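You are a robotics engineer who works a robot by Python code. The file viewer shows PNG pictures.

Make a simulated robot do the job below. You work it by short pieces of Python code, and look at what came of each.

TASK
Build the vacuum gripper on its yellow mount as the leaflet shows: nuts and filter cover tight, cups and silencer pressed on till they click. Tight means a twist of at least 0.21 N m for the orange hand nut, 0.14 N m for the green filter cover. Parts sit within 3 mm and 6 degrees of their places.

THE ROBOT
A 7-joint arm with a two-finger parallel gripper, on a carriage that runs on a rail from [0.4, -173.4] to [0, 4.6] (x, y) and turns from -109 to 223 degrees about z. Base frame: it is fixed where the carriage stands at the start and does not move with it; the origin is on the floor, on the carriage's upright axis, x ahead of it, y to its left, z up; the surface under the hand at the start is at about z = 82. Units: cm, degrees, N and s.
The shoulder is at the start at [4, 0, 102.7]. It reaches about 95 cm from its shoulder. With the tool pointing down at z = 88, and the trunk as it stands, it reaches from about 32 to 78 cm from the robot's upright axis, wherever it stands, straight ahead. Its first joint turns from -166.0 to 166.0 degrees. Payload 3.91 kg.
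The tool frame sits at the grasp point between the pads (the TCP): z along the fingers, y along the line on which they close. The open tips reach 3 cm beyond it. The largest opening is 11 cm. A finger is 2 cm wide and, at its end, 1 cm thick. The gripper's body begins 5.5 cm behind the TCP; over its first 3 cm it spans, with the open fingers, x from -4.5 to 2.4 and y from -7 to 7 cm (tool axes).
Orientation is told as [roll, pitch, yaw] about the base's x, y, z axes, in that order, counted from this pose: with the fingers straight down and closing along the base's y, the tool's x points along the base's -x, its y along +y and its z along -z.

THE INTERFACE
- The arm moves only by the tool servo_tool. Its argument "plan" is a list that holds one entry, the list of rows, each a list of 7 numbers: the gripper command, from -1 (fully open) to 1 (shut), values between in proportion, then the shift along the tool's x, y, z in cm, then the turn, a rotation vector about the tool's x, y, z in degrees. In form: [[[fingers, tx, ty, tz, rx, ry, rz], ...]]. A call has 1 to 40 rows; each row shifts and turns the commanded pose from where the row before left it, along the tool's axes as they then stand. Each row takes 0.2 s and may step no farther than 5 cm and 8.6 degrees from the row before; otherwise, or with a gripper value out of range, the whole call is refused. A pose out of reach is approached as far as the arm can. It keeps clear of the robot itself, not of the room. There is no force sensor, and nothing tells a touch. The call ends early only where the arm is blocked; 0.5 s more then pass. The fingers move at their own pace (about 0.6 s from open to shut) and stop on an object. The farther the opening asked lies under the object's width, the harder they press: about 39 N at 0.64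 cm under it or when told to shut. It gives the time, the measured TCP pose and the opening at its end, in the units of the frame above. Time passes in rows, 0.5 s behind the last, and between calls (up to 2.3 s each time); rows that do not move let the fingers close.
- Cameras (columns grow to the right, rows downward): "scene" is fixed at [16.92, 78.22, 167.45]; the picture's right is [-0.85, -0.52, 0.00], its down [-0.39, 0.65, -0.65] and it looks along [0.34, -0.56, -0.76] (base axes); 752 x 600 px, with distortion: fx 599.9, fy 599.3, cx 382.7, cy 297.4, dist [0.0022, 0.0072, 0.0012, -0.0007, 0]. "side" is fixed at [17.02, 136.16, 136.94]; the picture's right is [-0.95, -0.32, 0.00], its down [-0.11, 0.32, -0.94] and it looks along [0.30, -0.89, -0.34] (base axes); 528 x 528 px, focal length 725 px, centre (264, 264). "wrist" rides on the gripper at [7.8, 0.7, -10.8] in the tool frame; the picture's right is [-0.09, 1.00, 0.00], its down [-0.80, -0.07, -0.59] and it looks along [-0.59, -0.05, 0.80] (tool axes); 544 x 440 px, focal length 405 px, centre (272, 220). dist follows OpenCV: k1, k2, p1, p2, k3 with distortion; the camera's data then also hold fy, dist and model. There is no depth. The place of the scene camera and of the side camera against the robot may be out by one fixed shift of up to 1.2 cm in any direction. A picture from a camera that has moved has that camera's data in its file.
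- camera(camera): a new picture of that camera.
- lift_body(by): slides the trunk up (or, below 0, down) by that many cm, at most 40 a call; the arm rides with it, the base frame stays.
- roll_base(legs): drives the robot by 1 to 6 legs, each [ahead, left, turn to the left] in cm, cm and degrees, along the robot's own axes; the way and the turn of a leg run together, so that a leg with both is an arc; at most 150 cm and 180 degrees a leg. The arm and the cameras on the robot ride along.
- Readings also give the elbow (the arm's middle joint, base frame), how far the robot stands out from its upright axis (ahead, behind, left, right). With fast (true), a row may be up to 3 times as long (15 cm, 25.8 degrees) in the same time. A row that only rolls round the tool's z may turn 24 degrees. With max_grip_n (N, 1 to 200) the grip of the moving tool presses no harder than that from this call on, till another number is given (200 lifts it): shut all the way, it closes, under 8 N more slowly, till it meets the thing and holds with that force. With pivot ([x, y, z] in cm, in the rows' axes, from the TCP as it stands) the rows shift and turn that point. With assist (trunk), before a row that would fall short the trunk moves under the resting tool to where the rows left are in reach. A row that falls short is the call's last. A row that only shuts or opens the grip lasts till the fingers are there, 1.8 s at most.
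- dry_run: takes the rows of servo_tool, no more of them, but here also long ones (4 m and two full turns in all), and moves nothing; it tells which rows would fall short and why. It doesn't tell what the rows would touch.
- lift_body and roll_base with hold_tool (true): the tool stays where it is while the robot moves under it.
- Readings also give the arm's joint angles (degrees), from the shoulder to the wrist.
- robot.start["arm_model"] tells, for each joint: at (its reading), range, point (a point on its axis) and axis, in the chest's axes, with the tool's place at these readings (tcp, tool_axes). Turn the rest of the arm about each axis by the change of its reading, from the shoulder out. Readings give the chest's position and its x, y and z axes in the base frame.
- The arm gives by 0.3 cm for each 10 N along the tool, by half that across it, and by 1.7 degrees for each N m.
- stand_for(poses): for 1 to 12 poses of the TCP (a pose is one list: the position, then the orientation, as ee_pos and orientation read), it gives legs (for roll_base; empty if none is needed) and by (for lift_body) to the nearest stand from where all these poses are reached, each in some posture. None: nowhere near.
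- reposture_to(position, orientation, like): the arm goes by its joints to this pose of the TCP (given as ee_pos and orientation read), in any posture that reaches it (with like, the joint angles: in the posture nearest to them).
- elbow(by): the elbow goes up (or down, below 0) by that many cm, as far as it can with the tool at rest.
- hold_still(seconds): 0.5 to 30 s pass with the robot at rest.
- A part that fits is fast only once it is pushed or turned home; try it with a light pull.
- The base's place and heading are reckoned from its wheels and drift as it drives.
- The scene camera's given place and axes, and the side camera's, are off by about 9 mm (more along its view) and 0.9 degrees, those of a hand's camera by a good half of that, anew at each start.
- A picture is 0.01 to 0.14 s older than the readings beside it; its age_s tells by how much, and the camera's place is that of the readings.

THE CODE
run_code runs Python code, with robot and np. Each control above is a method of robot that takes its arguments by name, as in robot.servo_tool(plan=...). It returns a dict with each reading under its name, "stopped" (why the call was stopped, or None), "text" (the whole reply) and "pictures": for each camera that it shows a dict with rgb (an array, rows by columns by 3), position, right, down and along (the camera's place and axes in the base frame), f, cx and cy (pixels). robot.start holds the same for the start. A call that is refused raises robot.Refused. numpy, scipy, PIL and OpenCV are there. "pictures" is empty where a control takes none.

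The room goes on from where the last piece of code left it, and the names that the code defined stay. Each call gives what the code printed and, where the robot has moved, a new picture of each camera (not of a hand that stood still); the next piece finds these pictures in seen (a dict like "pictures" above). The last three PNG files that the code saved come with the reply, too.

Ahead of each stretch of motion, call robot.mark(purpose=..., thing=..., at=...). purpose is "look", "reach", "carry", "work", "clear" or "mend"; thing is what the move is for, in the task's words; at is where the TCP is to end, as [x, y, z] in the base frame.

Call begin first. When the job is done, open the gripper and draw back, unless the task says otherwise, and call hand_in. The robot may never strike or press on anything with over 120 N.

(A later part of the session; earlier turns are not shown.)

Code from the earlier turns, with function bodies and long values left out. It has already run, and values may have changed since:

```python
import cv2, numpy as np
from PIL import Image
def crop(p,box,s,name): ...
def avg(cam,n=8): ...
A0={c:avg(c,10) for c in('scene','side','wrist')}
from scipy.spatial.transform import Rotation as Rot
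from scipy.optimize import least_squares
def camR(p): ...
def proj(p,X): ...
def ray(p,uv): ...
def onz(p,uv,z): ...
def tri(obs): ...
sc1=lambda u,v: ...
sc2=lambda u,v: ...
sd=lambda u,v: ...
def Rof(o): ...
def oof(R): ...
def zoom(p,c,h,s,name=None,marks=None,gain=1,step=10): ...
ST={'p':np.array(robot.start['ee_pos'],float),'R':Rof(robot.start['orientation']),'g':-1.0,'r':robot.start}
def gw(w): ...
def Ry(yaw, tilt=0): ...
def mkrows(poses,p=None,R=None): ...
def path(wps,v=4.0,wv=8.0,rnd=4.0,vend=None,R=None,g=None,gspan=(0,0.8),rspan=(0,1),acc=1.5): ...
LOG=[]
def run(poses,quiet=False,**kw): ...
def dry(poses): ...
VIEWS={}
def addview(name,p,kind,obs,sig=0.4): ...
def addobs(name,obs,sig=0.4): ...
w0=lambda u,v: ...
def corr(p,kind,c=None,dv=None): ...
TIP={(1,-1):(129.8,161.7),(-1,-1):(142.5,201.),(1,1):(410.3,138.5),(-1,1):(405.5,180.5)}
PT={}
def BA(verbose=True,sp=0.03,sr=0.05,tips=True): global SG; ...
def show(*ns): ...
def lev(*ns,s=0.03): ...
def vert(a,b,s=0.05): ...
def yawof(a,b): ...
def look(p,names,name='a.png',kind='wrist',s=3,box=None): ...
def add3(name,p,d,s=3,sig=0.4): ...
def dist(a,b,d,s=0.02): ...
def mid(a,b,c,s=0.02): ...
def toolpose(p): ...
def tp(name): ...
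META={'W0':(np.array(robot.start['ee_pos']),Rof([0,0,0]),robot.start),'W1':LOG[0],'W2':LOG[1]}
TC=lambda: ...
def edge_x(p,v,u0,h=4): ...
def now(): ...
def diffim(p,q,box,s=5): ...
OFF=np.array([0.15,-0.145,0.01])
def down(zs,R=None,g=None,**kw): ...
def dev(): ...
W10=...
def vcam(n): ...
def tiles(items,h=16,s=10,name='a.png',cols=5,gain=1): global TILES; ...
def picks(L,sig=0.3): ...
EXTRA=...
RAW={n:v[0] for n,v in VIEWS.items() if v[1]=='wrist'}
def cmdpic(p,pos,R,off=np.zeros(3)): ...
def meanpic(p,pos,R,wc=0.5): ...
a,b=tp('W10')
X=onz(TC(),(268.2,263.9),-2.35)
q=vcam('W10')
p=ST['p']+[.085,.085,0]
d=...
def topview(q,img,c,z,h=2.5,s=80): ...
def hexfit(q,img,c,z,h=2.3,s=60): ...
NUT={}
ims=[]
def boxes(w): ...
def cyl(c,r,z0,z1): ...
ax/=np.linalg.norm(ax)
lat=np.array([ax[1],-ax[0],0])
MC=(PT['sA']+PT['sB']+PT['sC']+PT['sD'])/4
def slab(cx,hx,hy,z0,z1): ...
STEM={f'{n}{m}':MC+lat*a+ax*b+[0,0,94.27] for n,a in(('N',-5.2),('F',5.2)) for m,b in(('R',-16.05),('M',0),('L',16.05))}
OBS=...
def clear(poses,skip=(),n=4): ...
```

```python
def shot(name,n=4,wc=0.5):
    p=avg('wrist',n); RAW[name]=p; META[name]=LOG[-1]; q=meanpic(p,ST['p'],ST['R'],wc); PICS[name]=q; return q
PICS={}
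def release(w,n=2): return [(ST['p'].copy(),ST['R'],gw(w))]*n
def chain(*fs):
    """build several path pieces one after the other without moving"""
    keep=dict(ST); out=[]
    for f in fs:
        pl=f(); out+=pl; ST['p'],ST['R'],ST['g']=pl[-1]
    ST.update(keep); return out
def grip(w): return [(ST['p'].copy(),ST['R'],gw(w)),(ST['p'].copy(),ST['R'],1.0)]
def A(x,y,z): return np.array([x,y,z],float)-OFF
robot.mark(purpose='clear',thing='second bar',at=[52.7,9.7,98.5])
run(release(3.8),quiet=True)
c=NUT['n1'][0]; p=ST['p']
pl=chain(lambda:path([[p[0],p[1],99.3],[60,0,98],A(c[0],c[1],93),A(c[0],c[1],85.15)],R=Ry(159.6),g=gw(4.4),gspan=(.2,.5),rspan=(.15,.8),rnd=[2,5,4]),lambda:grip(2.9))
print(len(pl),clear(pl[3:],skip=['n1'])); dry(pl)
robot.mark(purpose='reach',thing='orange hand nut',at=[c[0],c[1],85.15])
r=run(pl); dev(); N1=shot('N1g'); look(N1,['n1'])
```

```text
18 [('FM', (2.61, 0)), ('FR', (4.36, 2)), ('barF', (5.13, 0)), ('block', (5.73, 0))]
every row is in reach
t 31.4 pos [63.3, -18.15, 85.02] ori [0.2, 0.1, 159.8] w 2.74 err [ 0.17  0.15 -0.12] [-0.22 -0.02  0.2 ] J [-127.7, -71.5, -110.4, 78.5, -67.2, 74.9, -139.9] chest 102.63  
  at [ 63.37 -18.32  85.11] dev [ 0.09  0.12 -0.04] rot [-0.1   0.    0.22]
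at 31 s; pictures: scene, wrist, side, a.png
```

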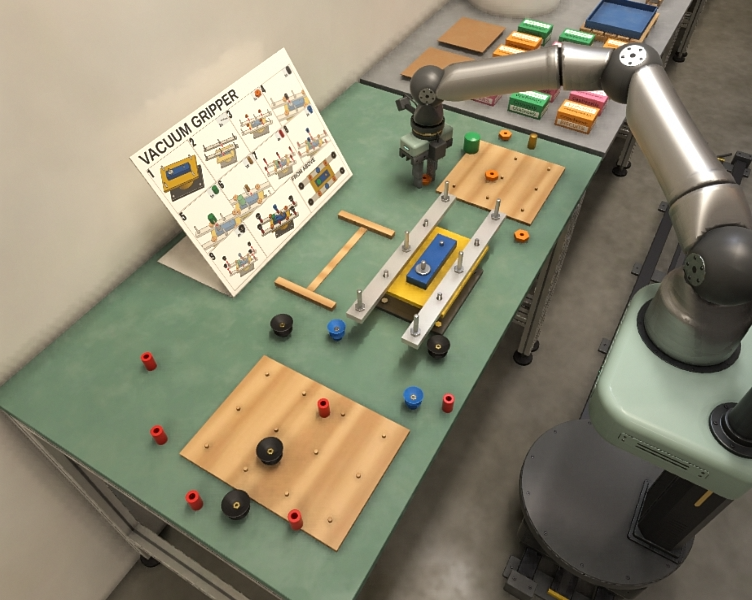

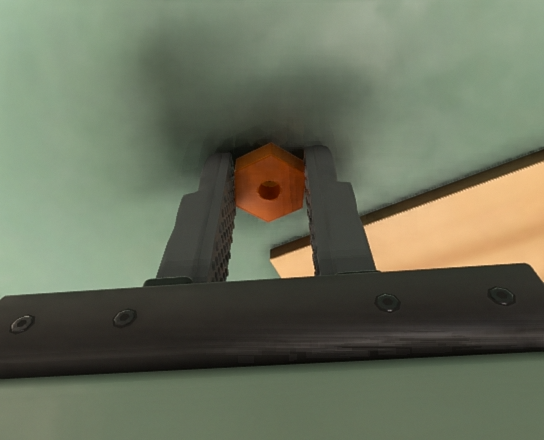

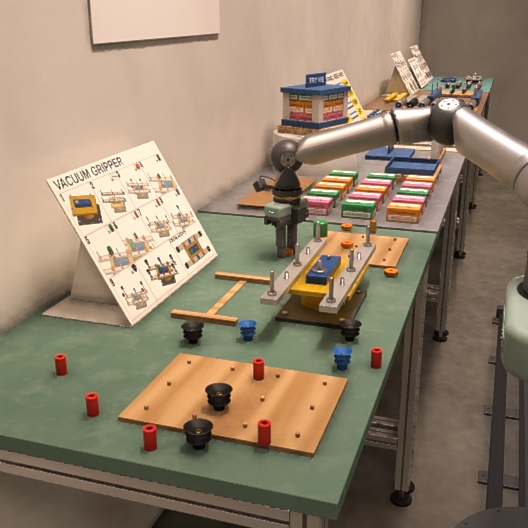

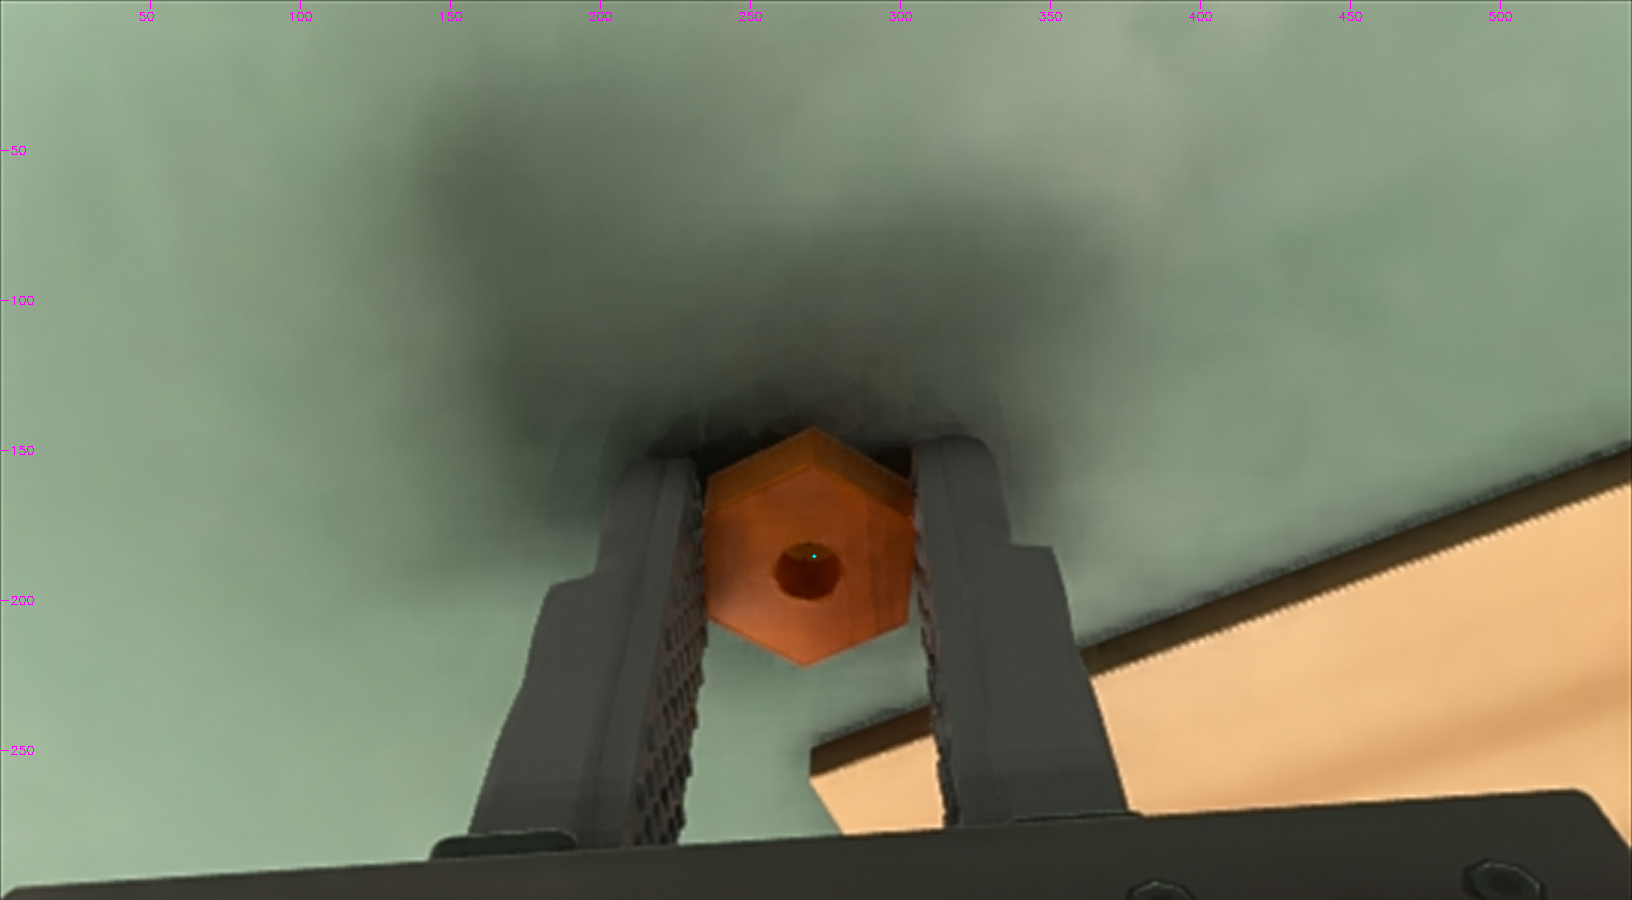

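```python
zoom(N1,(270,185),(55,50),10,'a.png',gain=1.8)
for uv in[(815,467),(805,666),(706,515),(708,618),(908,622),(912,517),(808,571),(815,428)]: print(onz(TC(),np.array(uv)/3,2.0))
Image.fromarray(topview(corr(N1,'wrist'),N1['f32'],PT['n1'],83.15)).save('b.png')
print(onz(corr(N1,'wrist'),(811/3,776/3),82.57),PT['bd7'])
```

```text
[1.22 0.2  2.  ]
[-1.78 -0.2   2.  ]
[ 0.67 -1.21  2.  ]
[-0.88 -1.41  2.  ]
[-1.17  1.23  2.  ]
[0.42 1.35 2.  ]
[-0.26 -0.02  2.  ]
[1.73 0.25 2.  ]
[ 59.42 -16.57  82.57] [ 59.58 -16.26  82.56]
at 31 s; pictures: a.png, b.png
```

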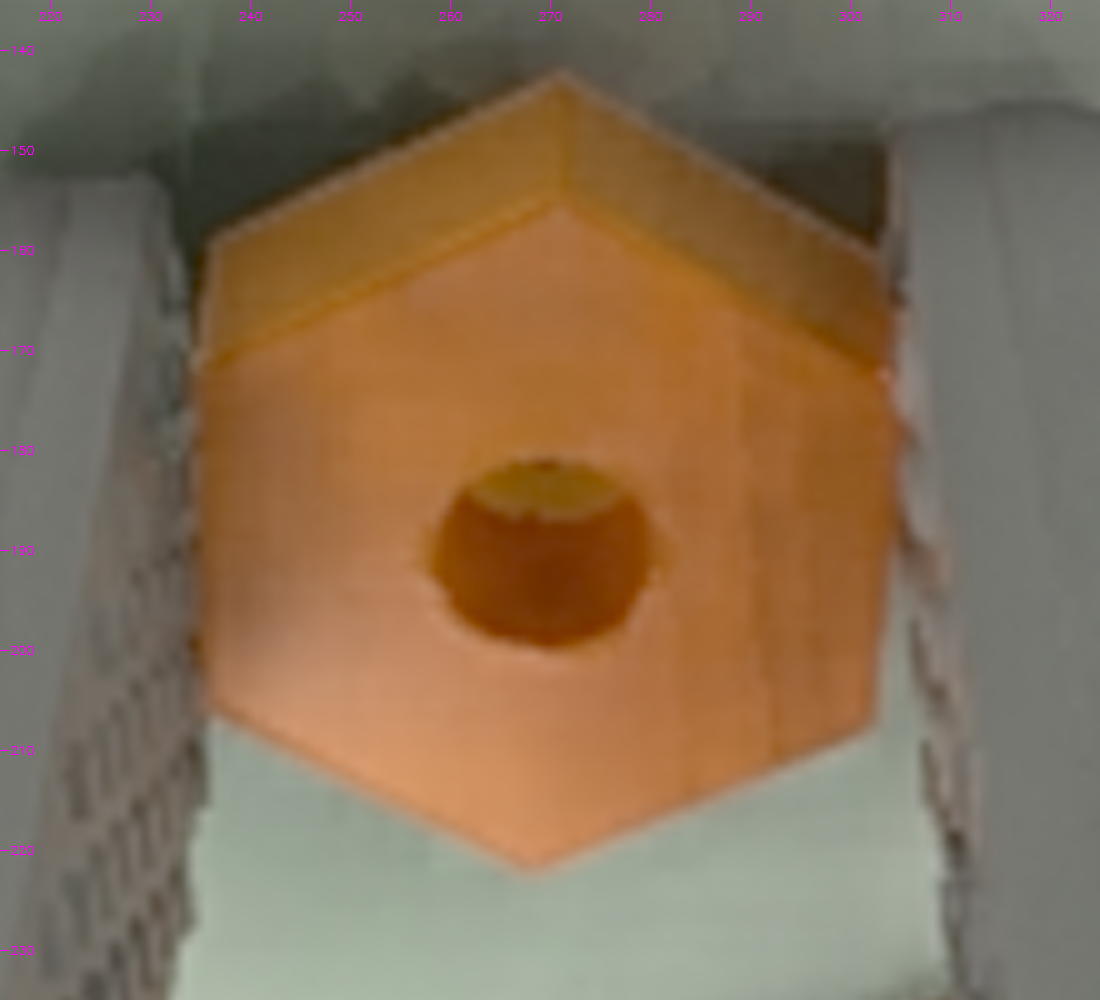

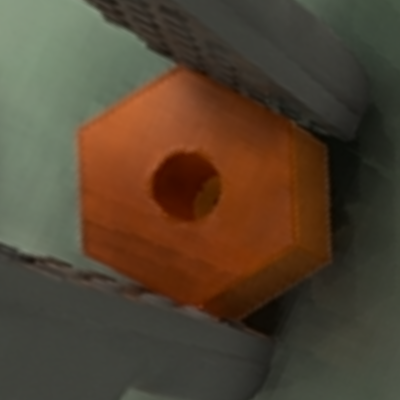

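```python
addview('N1g',N1,'wrist',dict(bd7=(811/3,776/3)))
hn=np.array([-0.26,-0.02,0]); R=Ry(215); T=np.r_[PT['sA'][:2],98.9]-R@hn-OFF; p=ST['p']
pl=path([[p[0],p[1],96],[58.5,5,100],T],R=R,rnd=[6,7],rspan=(.1,.95),vend=.4); print(len(pl),clear(pl,skip=['n1'])); dry(pl)
robot.mark(purpose='carry',thing='orange hand nut',at=[52.7,17.2,94])
run(pl); dev(); Q=shot('N1h'); addview('N1h',Q,'wrist',{})
for k,v in STEM.items(): PT.setdefault(k,v)
look(Q,['sA','sB','sC','sD','nip','spin','y1','y2']+list(STEM))
```

```text
15 [('FM', (2.87, 1)), ('block', (5.8, 1)), ('FL', (5.88, 1)), ('barF', (5.99, 0))]
every row is in reach
t 34.8 pos [52.87, 17.57, 98.81] ori [-0.3, 0.1, -145.1] w 2.75 err [ 0.12  0.06 -0.08] [ 0.3   0.09 -0.1 ] J [-149.4, -59.7, -93.3, 97.6, -60.1, 83.1, -150.6] chest 102.63  
  at [52.84 17.44 98.84] dev [-0.06  0.08 -0.06] rot [ 0.26 -0.09 -0.13]
at 35 s; pictures: scene, wrist, side, a.png
```

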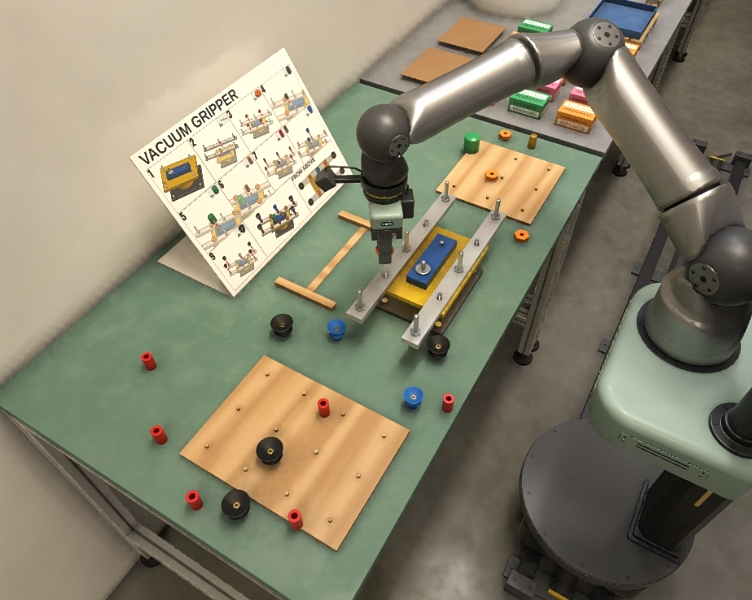

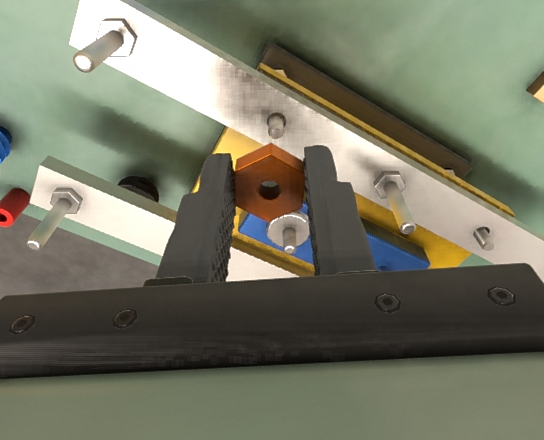

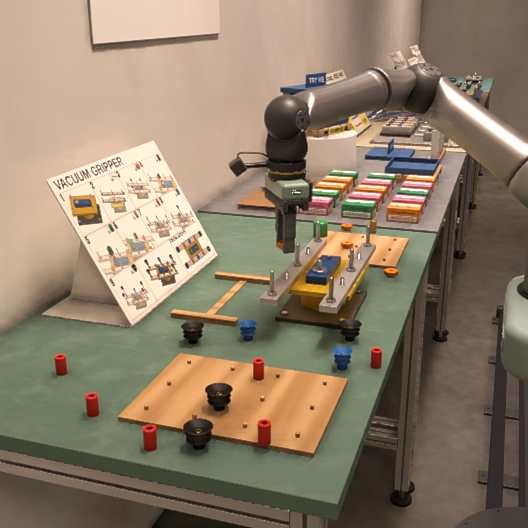

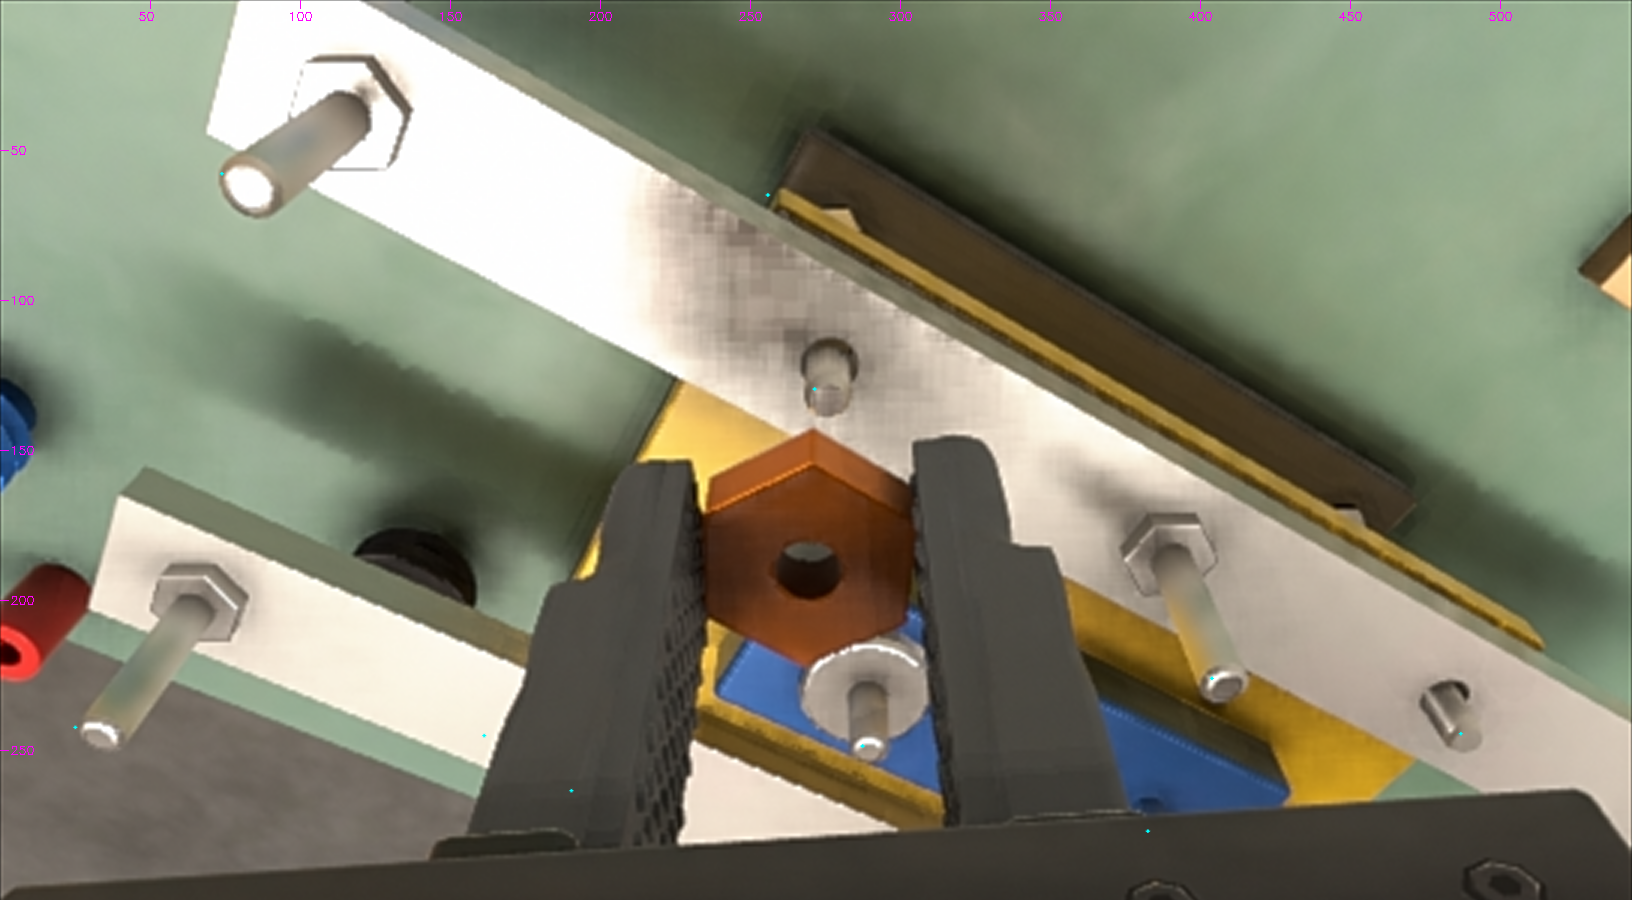

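```python
addview('sc2',avg('scene',6),'scene',{}); addview('sd2',avg('side',6),'side',{})
tiles([('N1h',k) for k in('sA','spin','sD','FL','FM','NL')]+[('sc2',k) for k in('FL','FM','FR','NL','NM','NR')]+[('sd2',k) for k in('FL','FM','FR','NL','NM','NR')],h=16,s=8,cols=6)
```

```text
at 35 s; pictures: a.png
```

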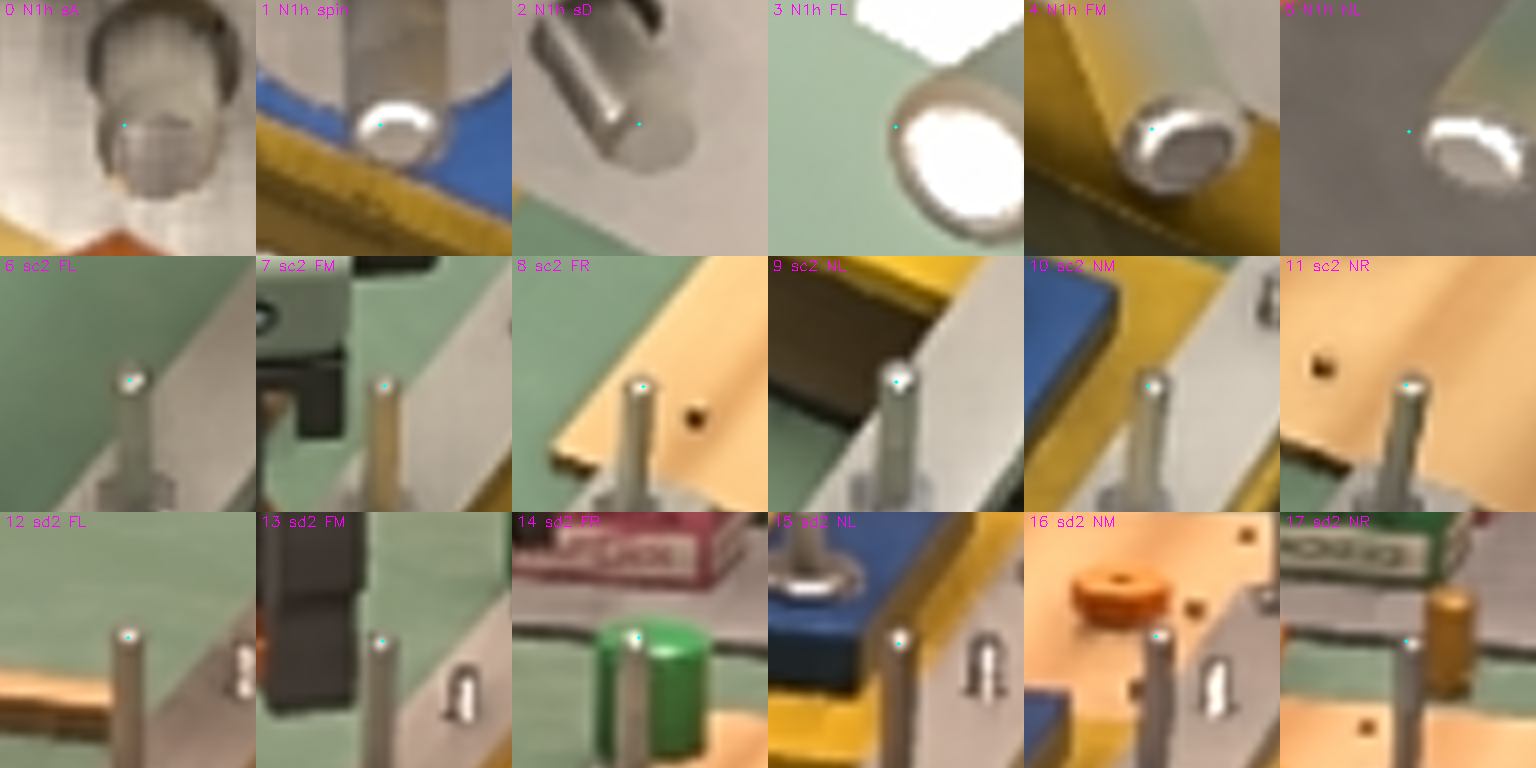

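```python
picks([(162,156),(396,141),(657,141),(968,166),(1190,155),(1471,156)],0.35)
picks([(133,378),(386,383),(640,385),(899,377),(1153,383),(1412,384),(129,634),(381,639),(635,635),(901,635),(1161,634),(1410,640)],0.35)
EXTRA+=[lev('FL','FM','FR','NL','NM','NR',s=.02),mid('FL','FR','FM'),mid('NL','NR','NM'),mid('sA','sD','FM',.05),mid('sB','sC','NM',.05),
  lambda P:[(np.linalg.norm(P[a]-P[b])-np.linalg.norm(P['b2s1']-P['b2s3']))/.02 for a,b in(('FL','FR'),('NL','NR'),('b1s1','b1s3'))],
  lambda P:((P['FM'][2]-P['y4'][2])-(P['b2s2'][2]-P['b2h1'][2])-1.2)/.06]
BA(sp=.06,sr=.1); show('sA','sB','sC','sD','nip','spin','y4',*STEM); show('n1','n2','n3','n4','bd7')
```

```text
{'scene': array([-0.22,  0.23, -0.02, -0.11,  0.41,  0.82]), 'side': array([ 0.14, -0.15, -0.47,  0.22, -0.18,  0.03]), 'wrist': array([ 0.17, -0.01, -0.82, -0.05, -0.24, -0.04])} sig wrist [0.05 0.07 0.11 0.12 0.11 0.09]
sc rms 0.36  [('bd8', array([-3.28, -1.1 ]))]
sd rms 0.22  [('y3', array([ 0.18, -1.23]))]
W0 rms 0.27 [ 0.01 -0.    0.    0.01 -0.01 -0.  ] [('bd8', array([-0.04, -1.12]))]
W1 rms 0.21 [ 0.02 -0.04  0.03  0.02 -0.05 -0.04] []
W2 rms 0.11 [-0.01 -0.03 -0.03 -0.05  0.01 -0.05] []
W3 rms 0.01 [-0.03 -0.   -0.   -0.    0.01  0.01] []
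W4 rms 0.06 [-0.01 -0.01 -0.04 -0.01  0.01  0.03] []
W5 rms 0.14 [-0.03  0.05  0.01  0.03  0.01  0.04] []
W8 rms 0.08 [-0.01 -0.02 -0.02 -0.05 -0.   -0.01] []
W6 rms 0.15 [-0.03  0.   -0.02 -0.    0.03  0.  ] []
W7 rms 0.03 [ 0.06  0.    0.03  0.01 -0.04 -0.01] []
W10 rms 0.07 [ 0.01 -0.03  0.03  0.    0.   -0.01] []
N1g rms 0.08 [ 0.02  0.06  0.01  0.04 -0.   -0.03] []
N1h rms 0.13 [ 0.02  0.02  0.    0.03 -0.01  0.05] []
sc2 rms 0.13  []
sd2 rms 0.19  []
tips rms 1.42  [(0, array([2.01, 0.91])), (1, array([2.28, 0.34])), (2, array([0.07, 1.85])), (3, array([-0.25,  1.53]))]
sA [52.72 17.05 91.35] [0.04 0.05 0.12]
sB [42.32 17.01 91.35] [0.05 0.05 0.12]
sC [42.38  2.03 91.36] [0.05 0.05 0.12]
sD [52.78  2.07 91.33] [0.04 0.04 0.12]
nip [47.59  5.97 91.55] [0.04 0.04 0.12]
spin [47.53 13.14 92.85] [0.04 0.04 0.12]
y4 [54.51  0.12 88.8 ] [0.05 0.05 0.12]
NR [42.29 -6.54 94.43] [0.06 0.06 0.12]
NM [42.32  9.47 94.43] [0.05 0.05 0.12]
NL [42.34 25.47 94.43] [0.06 0.05 0.12]
FR [52.87 -6.47 94.43] [0.06 0.06 0.12]
FM [52.8   9.53 94.44] [0.04 0.04 0.12]
FL [52.75 25.55 94.43] [0.05 0.05 0.12]
n1 [ 63.22 -18.62  83.27] [0.09 0.08 0.15]
n2 [ 50.71 -26.11  83.99] [0.08 0.07 0.15]
n3 [ 54.53 -43.18  83.24] [0.11 0.1  0.16]
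n4 [ 37.8  -12.01  83.33] [0.06 0.07 0.14]
bd7 [ 59.54 -16.47  82.68] [0.07 0.06 0.13]
at 35 s; pictures: none, as the robot has not moved
```

```python
def tipfit():
    f=lambda x:(proj(TC(),[[x[0]+x[3]*a,x[1]+5.505*b,x[2]] for a,b in TIP])-np.array(list(TIP.values()))).ravel()
    s=least_squares(f,[0,0,3,.95]); return s.x,s.fun
print(tipfit())
a,b=tp('N1g'); zt=a[2]-83.28; print(zt)
Q=VIEWS['N1h'][0]
zoom(Q,(270,185),(45,50),10,'a.png',gain=1.8)
for z in(zt,zt+.1):
    hs=np.array([onz(TC(),np.array(uv)/3,z) for uv in[(815,467),(805,666),(706,515),(908,622),(708,618),(912,517),(808,571)]]); print(hs[:6].mean(0),hs[6],[np.linalg.norm(hs[i]-hs[i+1]) for i in(0,2,4)])
a,b=tp('N1h'); print(a,oof(b),a-ST['p']); print('stud in tool',b.T@(PT['sA']-a))
```

```text
(array([ 0.11, -0.03,  2.9 ,  0.94]), array([-0.27, -0.3 ,  0.22, -0.56,  0.21,  0.39, -0.16,  0.43]))
1.8639134433511089
[-0.13 -0.04  1.86] [-0.13 -0.05  1.86] [np.float64(3.0299304241963263), np.float64(3.0605504379981125), np.float64(3.050431850026147)]
[-0.19 -0.05  1.96] [-0.2  -0.06  1.96] [np.float64(3.052789729048274), np.float64(3.0836407554912997), np.float64(3.0734458278498566)]
[52.89 17.42 98.87] [  -0.1     0.14 -145.01] [ 0.14 -0.09 -0.02]
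stud in tool [-0.37  0.22  7.52]
at 35 s; pictures: a.png
```

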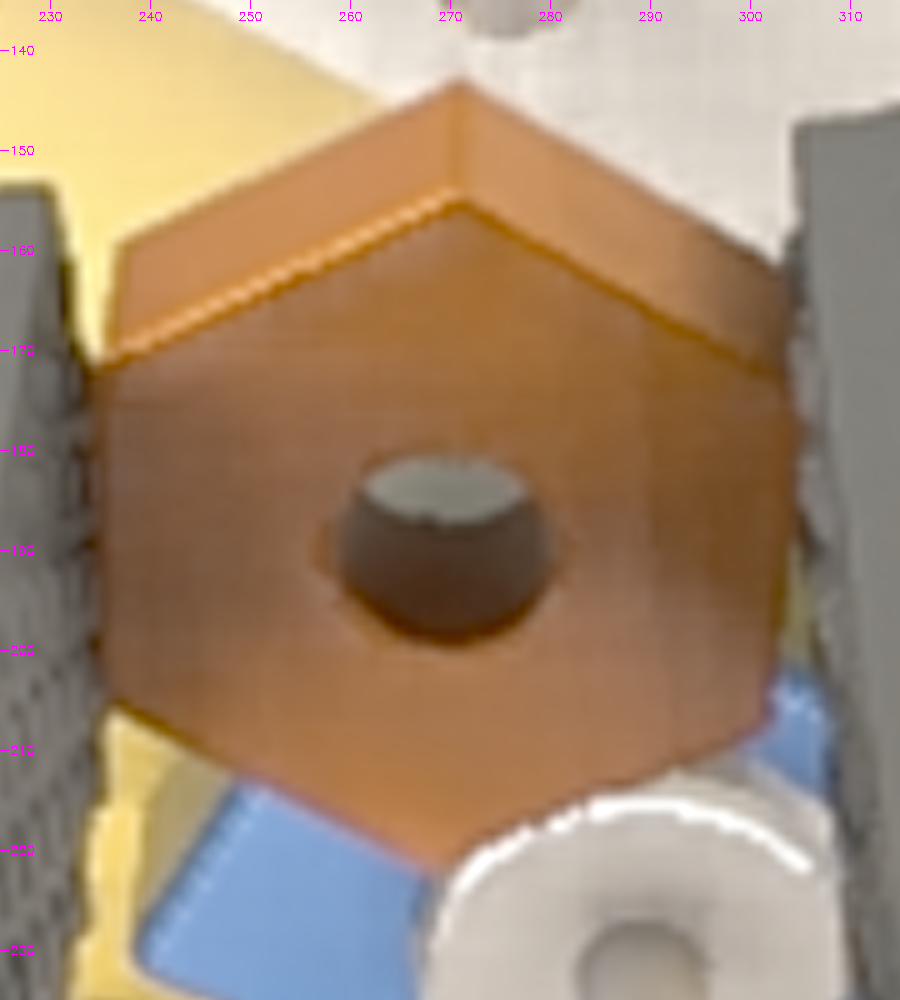

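```python
hn=np.array([-0.13,-0.045,3.26]); a,b=tp('N1h'); d=PT['sA']-(a+b@hn); print(d)
p=ST['p']+d
robot.mark(purpose='carry',thing='orange hand nut',at=[52.8,17.1,94.2])
pl=path([p+[0,0,2.5],p+[0,0,.35]],v=2,rnd=1)+[(p+[0,0,z],ST['R'],1) for z in(.15,0,-.2,-.4)]
run(pl); dev(); Q=shot('N1a'); addview('N1a',Q,'wrist',{}); look(Q,['sA','sB','sC','sD','nip','spin']+list(STEM))
```

```text
[-0.04 -0.34 -4.26]
t 36.4 pos [52.7, 17.36, 94.16] ori [-0.3, 0.1, -145.1] w 2.75 err [-0.01  0.2  -0.07] [ 0.3   0.09 -0.1 ] J [-149.4, -62.5, -96.8, 100.8, -63.7, 78.8, -148.9] chest 102.63  
  at [52.81 17.07 94.18] dev [-0.05  0.05 -0.06] rot [ 0.29 -0.18 -0.15]
at 36 s; pictures: scene, wrist, side, a.png
```

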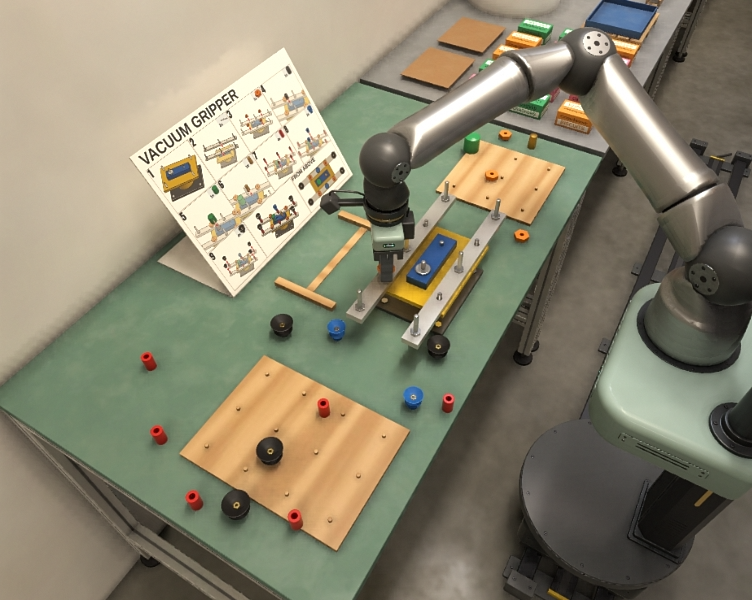

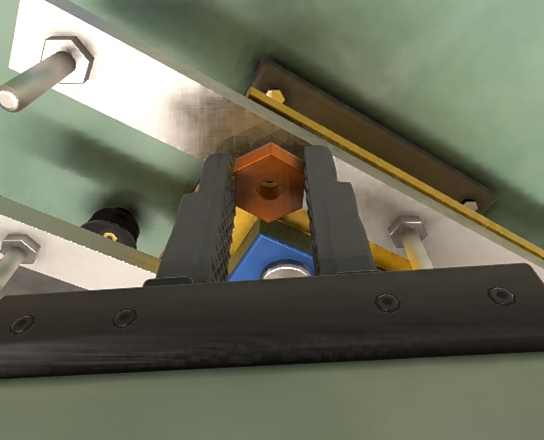

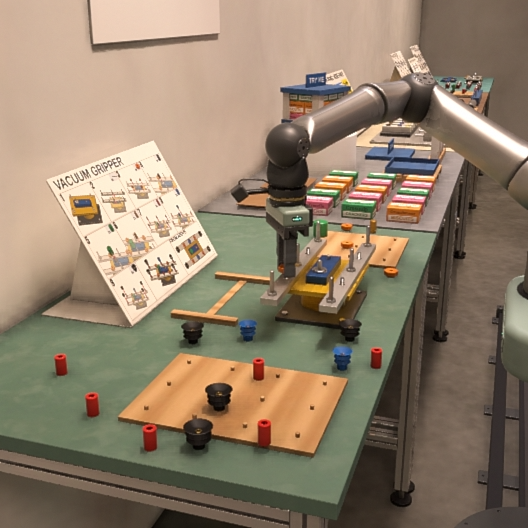

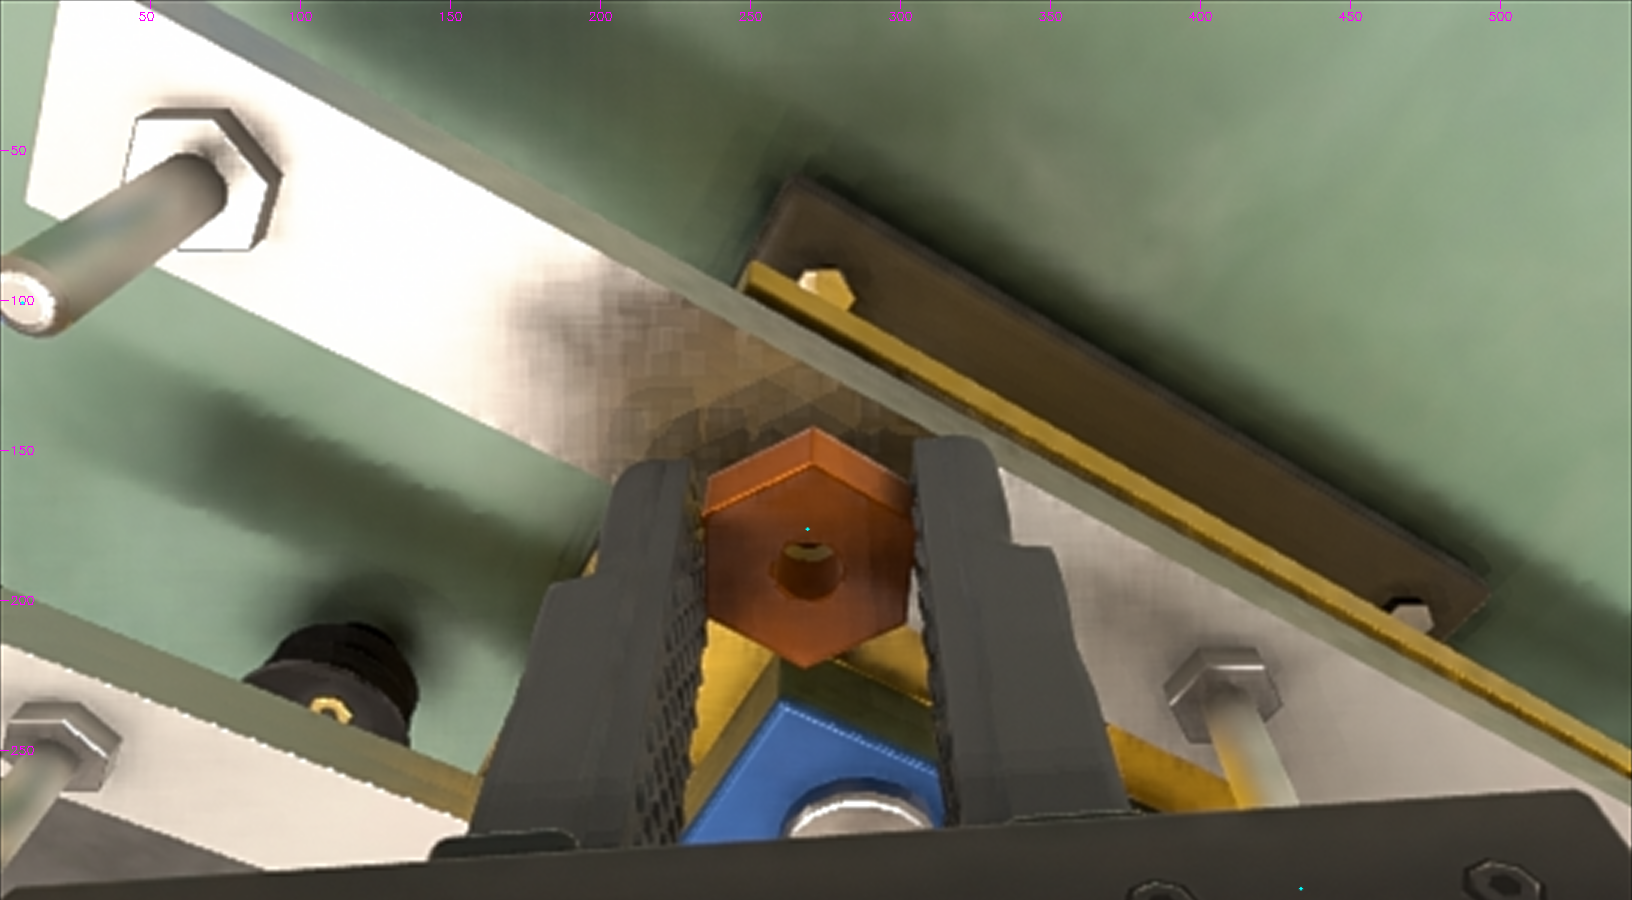

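```python
def nutpic(name='a.png',n=2):
    p=avg('wrist',n); return p
down([94.05,93.85]); d=dev()
if d[2]<0.08:
    down([93.7,93.55]); d=dev()
P1=avg('wrist',3); Image.fromarray(diffim(VIEWS['N1a'][0],P1,((270,185),(60,55)),6)).save('a.png')
```

```text
t 37.1 pos [52.66, 17.29, 93.68] ori [-0.3, 0.0, -145.0] w 2.75 err [-0.05  0.13 -0.17] [0.25 0.17 0.  ] J [-149.4, -62.8, -97.1, 101.0, -64.0, 78.5, -148.9] chest 102.63  
  at [52.86 17.16 93.68] dev [ 0.    0.14 -0.18] rot [ 0.29 -0.06 -0.02]
t 37.8 pos [52.66, 17.29, 93.67] ori [-0.3, 0.1, -145.1] w 2.75 err [-0.05  0.13  0.12] [ 0.3   0.09 -0.1 ] J [-149.5, -62.9, -97.1, 100.9, -64.1, 78.5, -148.9] chest 102.64  
  at [52.87 17.15 93.68] dev [0.01 0.13 0.12] rot [ 0.38 -0.09 -0.03]
at 38 s; pictures: scene, wrist, side, a.png
```

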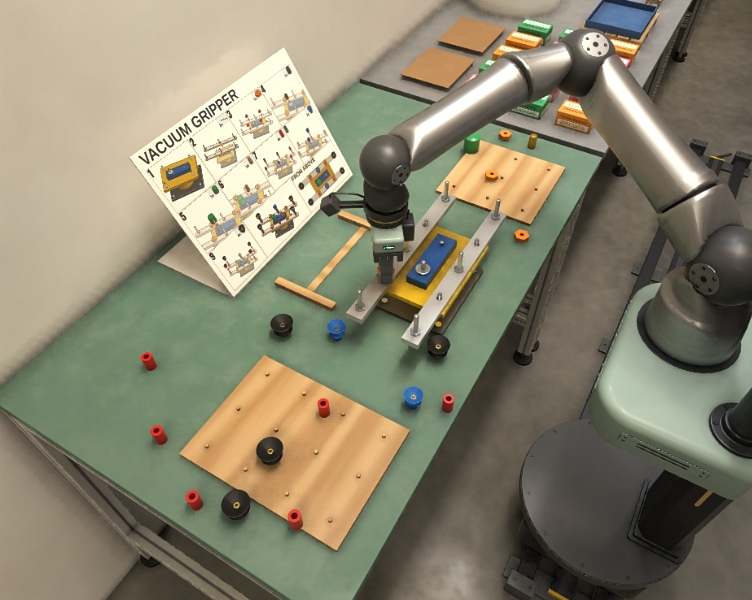

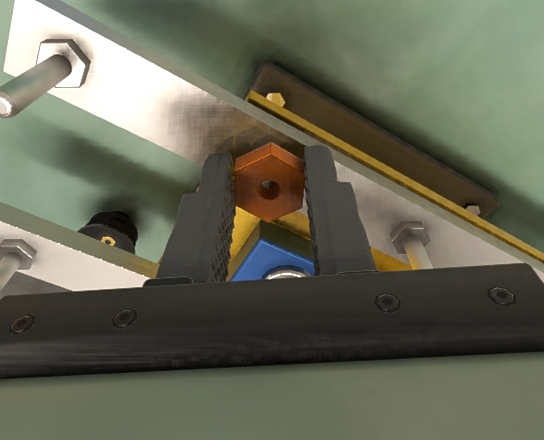

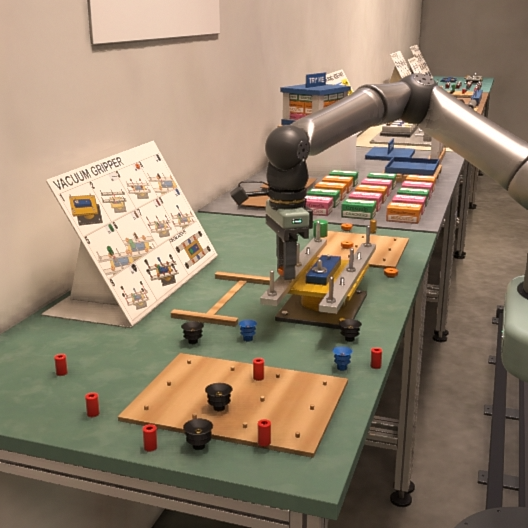

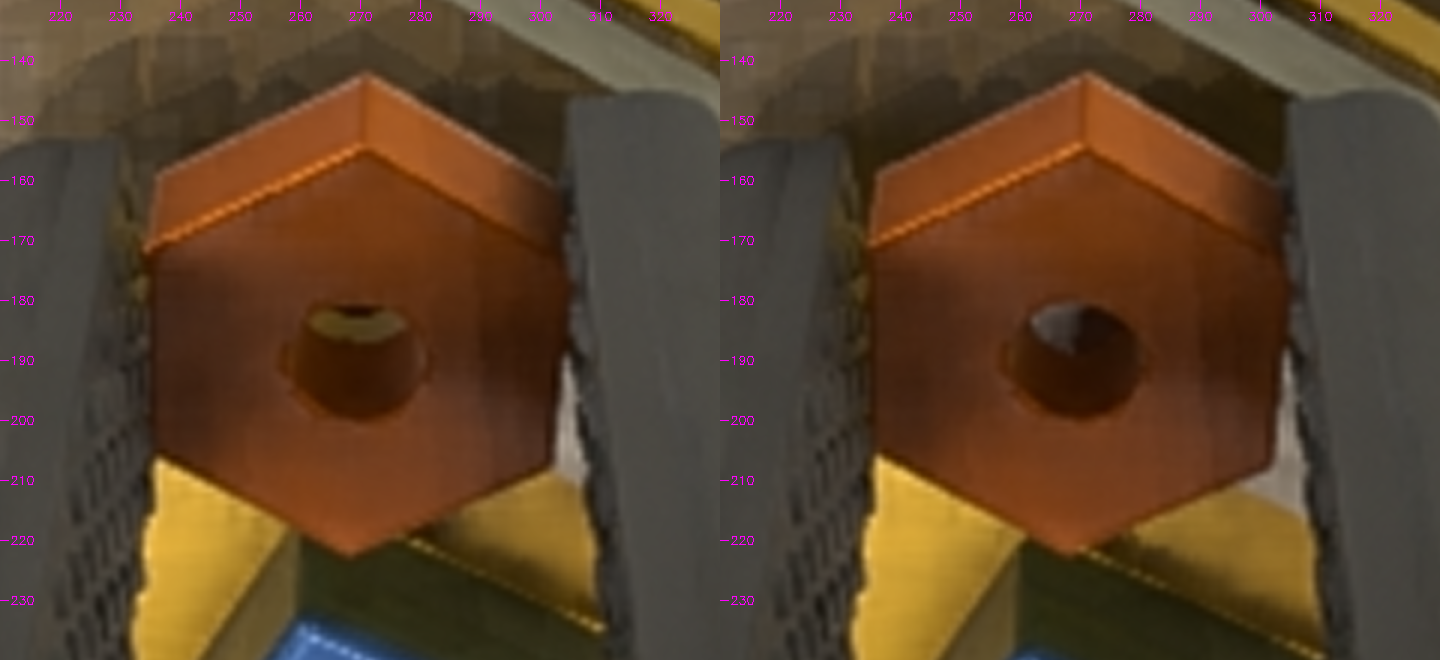

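```python
def yawnow(): return ST.get('yaw')
def twist(deg,h,dz=0,step=8.4,g=1.0):
    """clockwise by deg about the vertical through the tool point h"""
    n=int(np.ceil(abs(deg)/step)); c=ST['p']+ST['R']@np.r_[h[:2],0]; out=[]
    for k in range(1,n+1):
        Z=Rot.from_euler('z',-deg*k/n,degrees=True).as_matrix(); R=Z@ST['R']
        out.append((c+Z@(ST['p']-c)+[0,0,dz*k/n],R,g))
    return out
robot.mark(purpose='work',thing='orange hand nut',at=[52.8,17.1,93.3])
r=run(twist(134,hn,-0.1),max_grip_n=13); dev()
P2=avg('wrist',3); Image.fromarray(diffim(P1,P2,((270,185),(60,55)),6)).save('a.png')
```

```text
t 41.4 pos [52.58, 17.05, 93.58] ori [-0.2, -0.3, 81.1] w 2.81 err [0.07 0.04 0.13] [ 0.27 -0.24  0.1 ] J [-155.5, -45.6, -116.6, 101.4, -45.7, 62.6, -26.3] chest 102.64  
  at [52.78 17.03 93.68] dev [0.12 0.17 0.22] rot [ 0.33 -0.13  0.05]
at 41 s; pictures: scene, wrist, side, a.png
```

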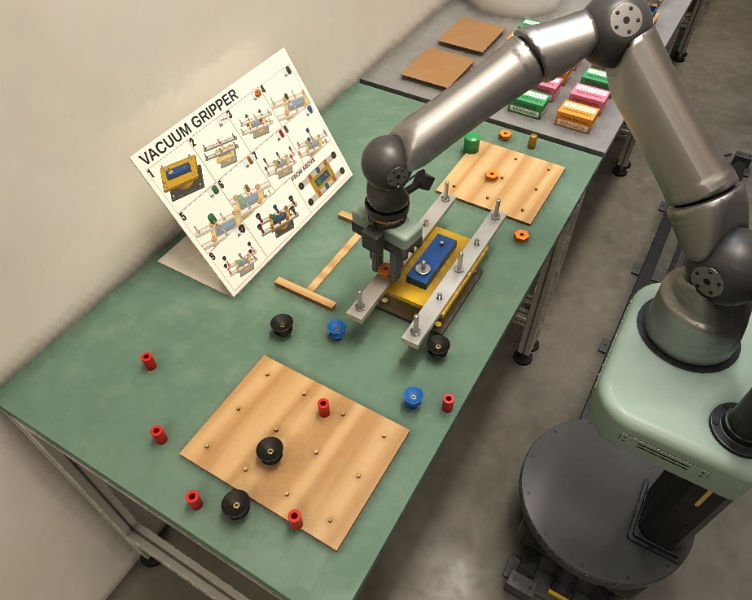

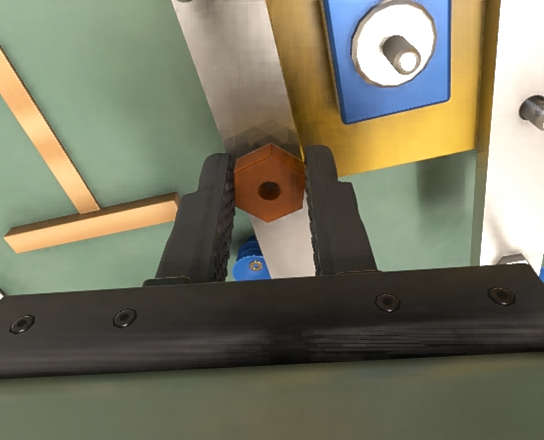

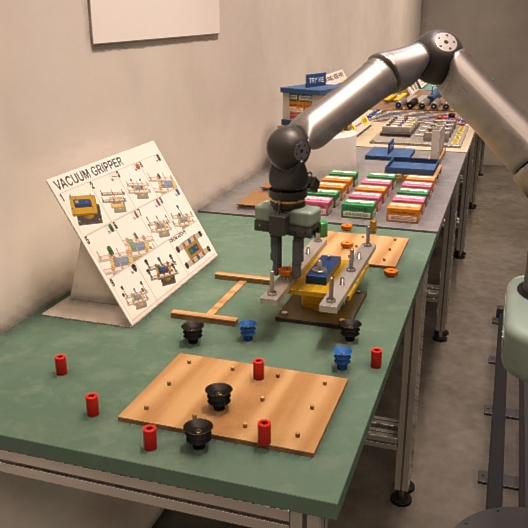

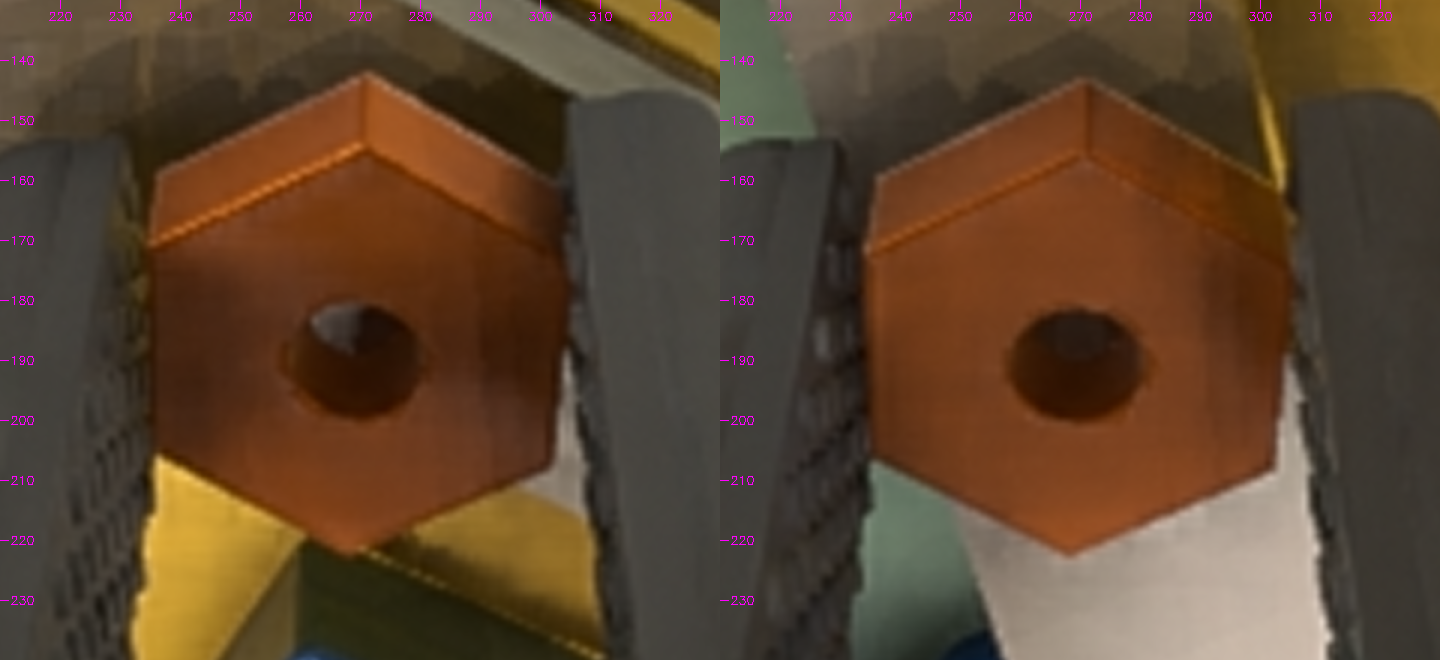

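```python
def roll(deg,h,step=20,g=1.0,pre=None,post=None,quiet=False,**kw):
    """pure rolls, clockwise from above for deg>0, about tool point h; pre/post: extra rows (g,dz down)"""
    n=int(np.ceil(abs(deg)/step)); wts=np.ones(n)
    if n>3: n+=1; wts=np.ones(n); wts[0]=wts[-1]=.5
    rows=[[float(a),0,0,float(b),0,0,0] for a,b in(pre or [])]+[[float(g),0,0,0,0,0,float(deg*x/wts.sum())] for x in wts]+[[float(a),0,0,float(b),0,0,0] for a,b in(post or [])]
    r=robot.servo_tool(plan=[rows],pivot=[float(h[0]),float(h[1]),0.],**kw)
    q,R,_=twist(deg,h)[-1]; ST['p']=q+R[:,2]*sum(x[3] for x in rows); ST['R']=R; ST['g']=rows[-1][0]; ST['r']=r
    LOG.append((ST['p'].copy(),ST['R'].copy(),{k:v for k,v in r.items() if k!='pictures'}))
    er=Rot.from_matrix(Rof(r['orientation'])@ST['R'].T).as_rotvec(degrees=True)
    if not quiet or r['stopped']: print('t',r['time'],'pos',r['ee_pos'],'ori',r['orientation'],'w',r['width'],'err',np.array(r['ee_pos'])-ST['p'],er,'J',r['joint angles'],r['stopped'] or '')
    return r
print(ST['r']["joints allow a turn about the tool's z of"])
r=roll(180,hn,step=18); dev(); print(r['text'])
P3=avg('wrist',3); Image.fromarray(diffim(P2,P3,((270,185),(60,55)),6)).save('a.png')
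```

```text
[200.0, -160.0]
t 44.0 pos [52.62, 17.27, 93.55] ori [0.1, -0.1, -99.1] w 2.81 err [-0.02  0.02  0.1 ] [-0.11 -0.08 -0.1 ] J [-157.6, -44.0, -119.8, 101.1, -43.4, 61.6, 152.3] 
  at [52.79 17.15 93.55] dev [-0.    0.05  0.09] rot [ 0.01 -0.03  0.06]
time: 44.0
ee_pos: [52.62, 17.27, 93.55]
orientation: [0.1, -0.1, -99.1]
width: 2.81
joint angles: [-157.6, -44.0, -119.8, 101.1, -43.4, 61.6, 152.3]
elbow: [31.16, -7.34, 128.9]
joints allow a turn about the tool's z of: [20.0, -340.0]
trunk travel left (down, up): [-47.2, 11.8]
robot x, y, heading: [-0.03, -0.14, 0.0]
stands out: [58.6, 20.9, 27.5, 194.4]
chest position: [-0.01, -0.1, 102.64]
chest axes: [[1.0, -0.0001, 0.0002], [0.0001, 1.0, 0.0001], [-0.0002, -0.0001, 1.0]]
at 44 s; pictures: scene, wrist, side, a.png
```

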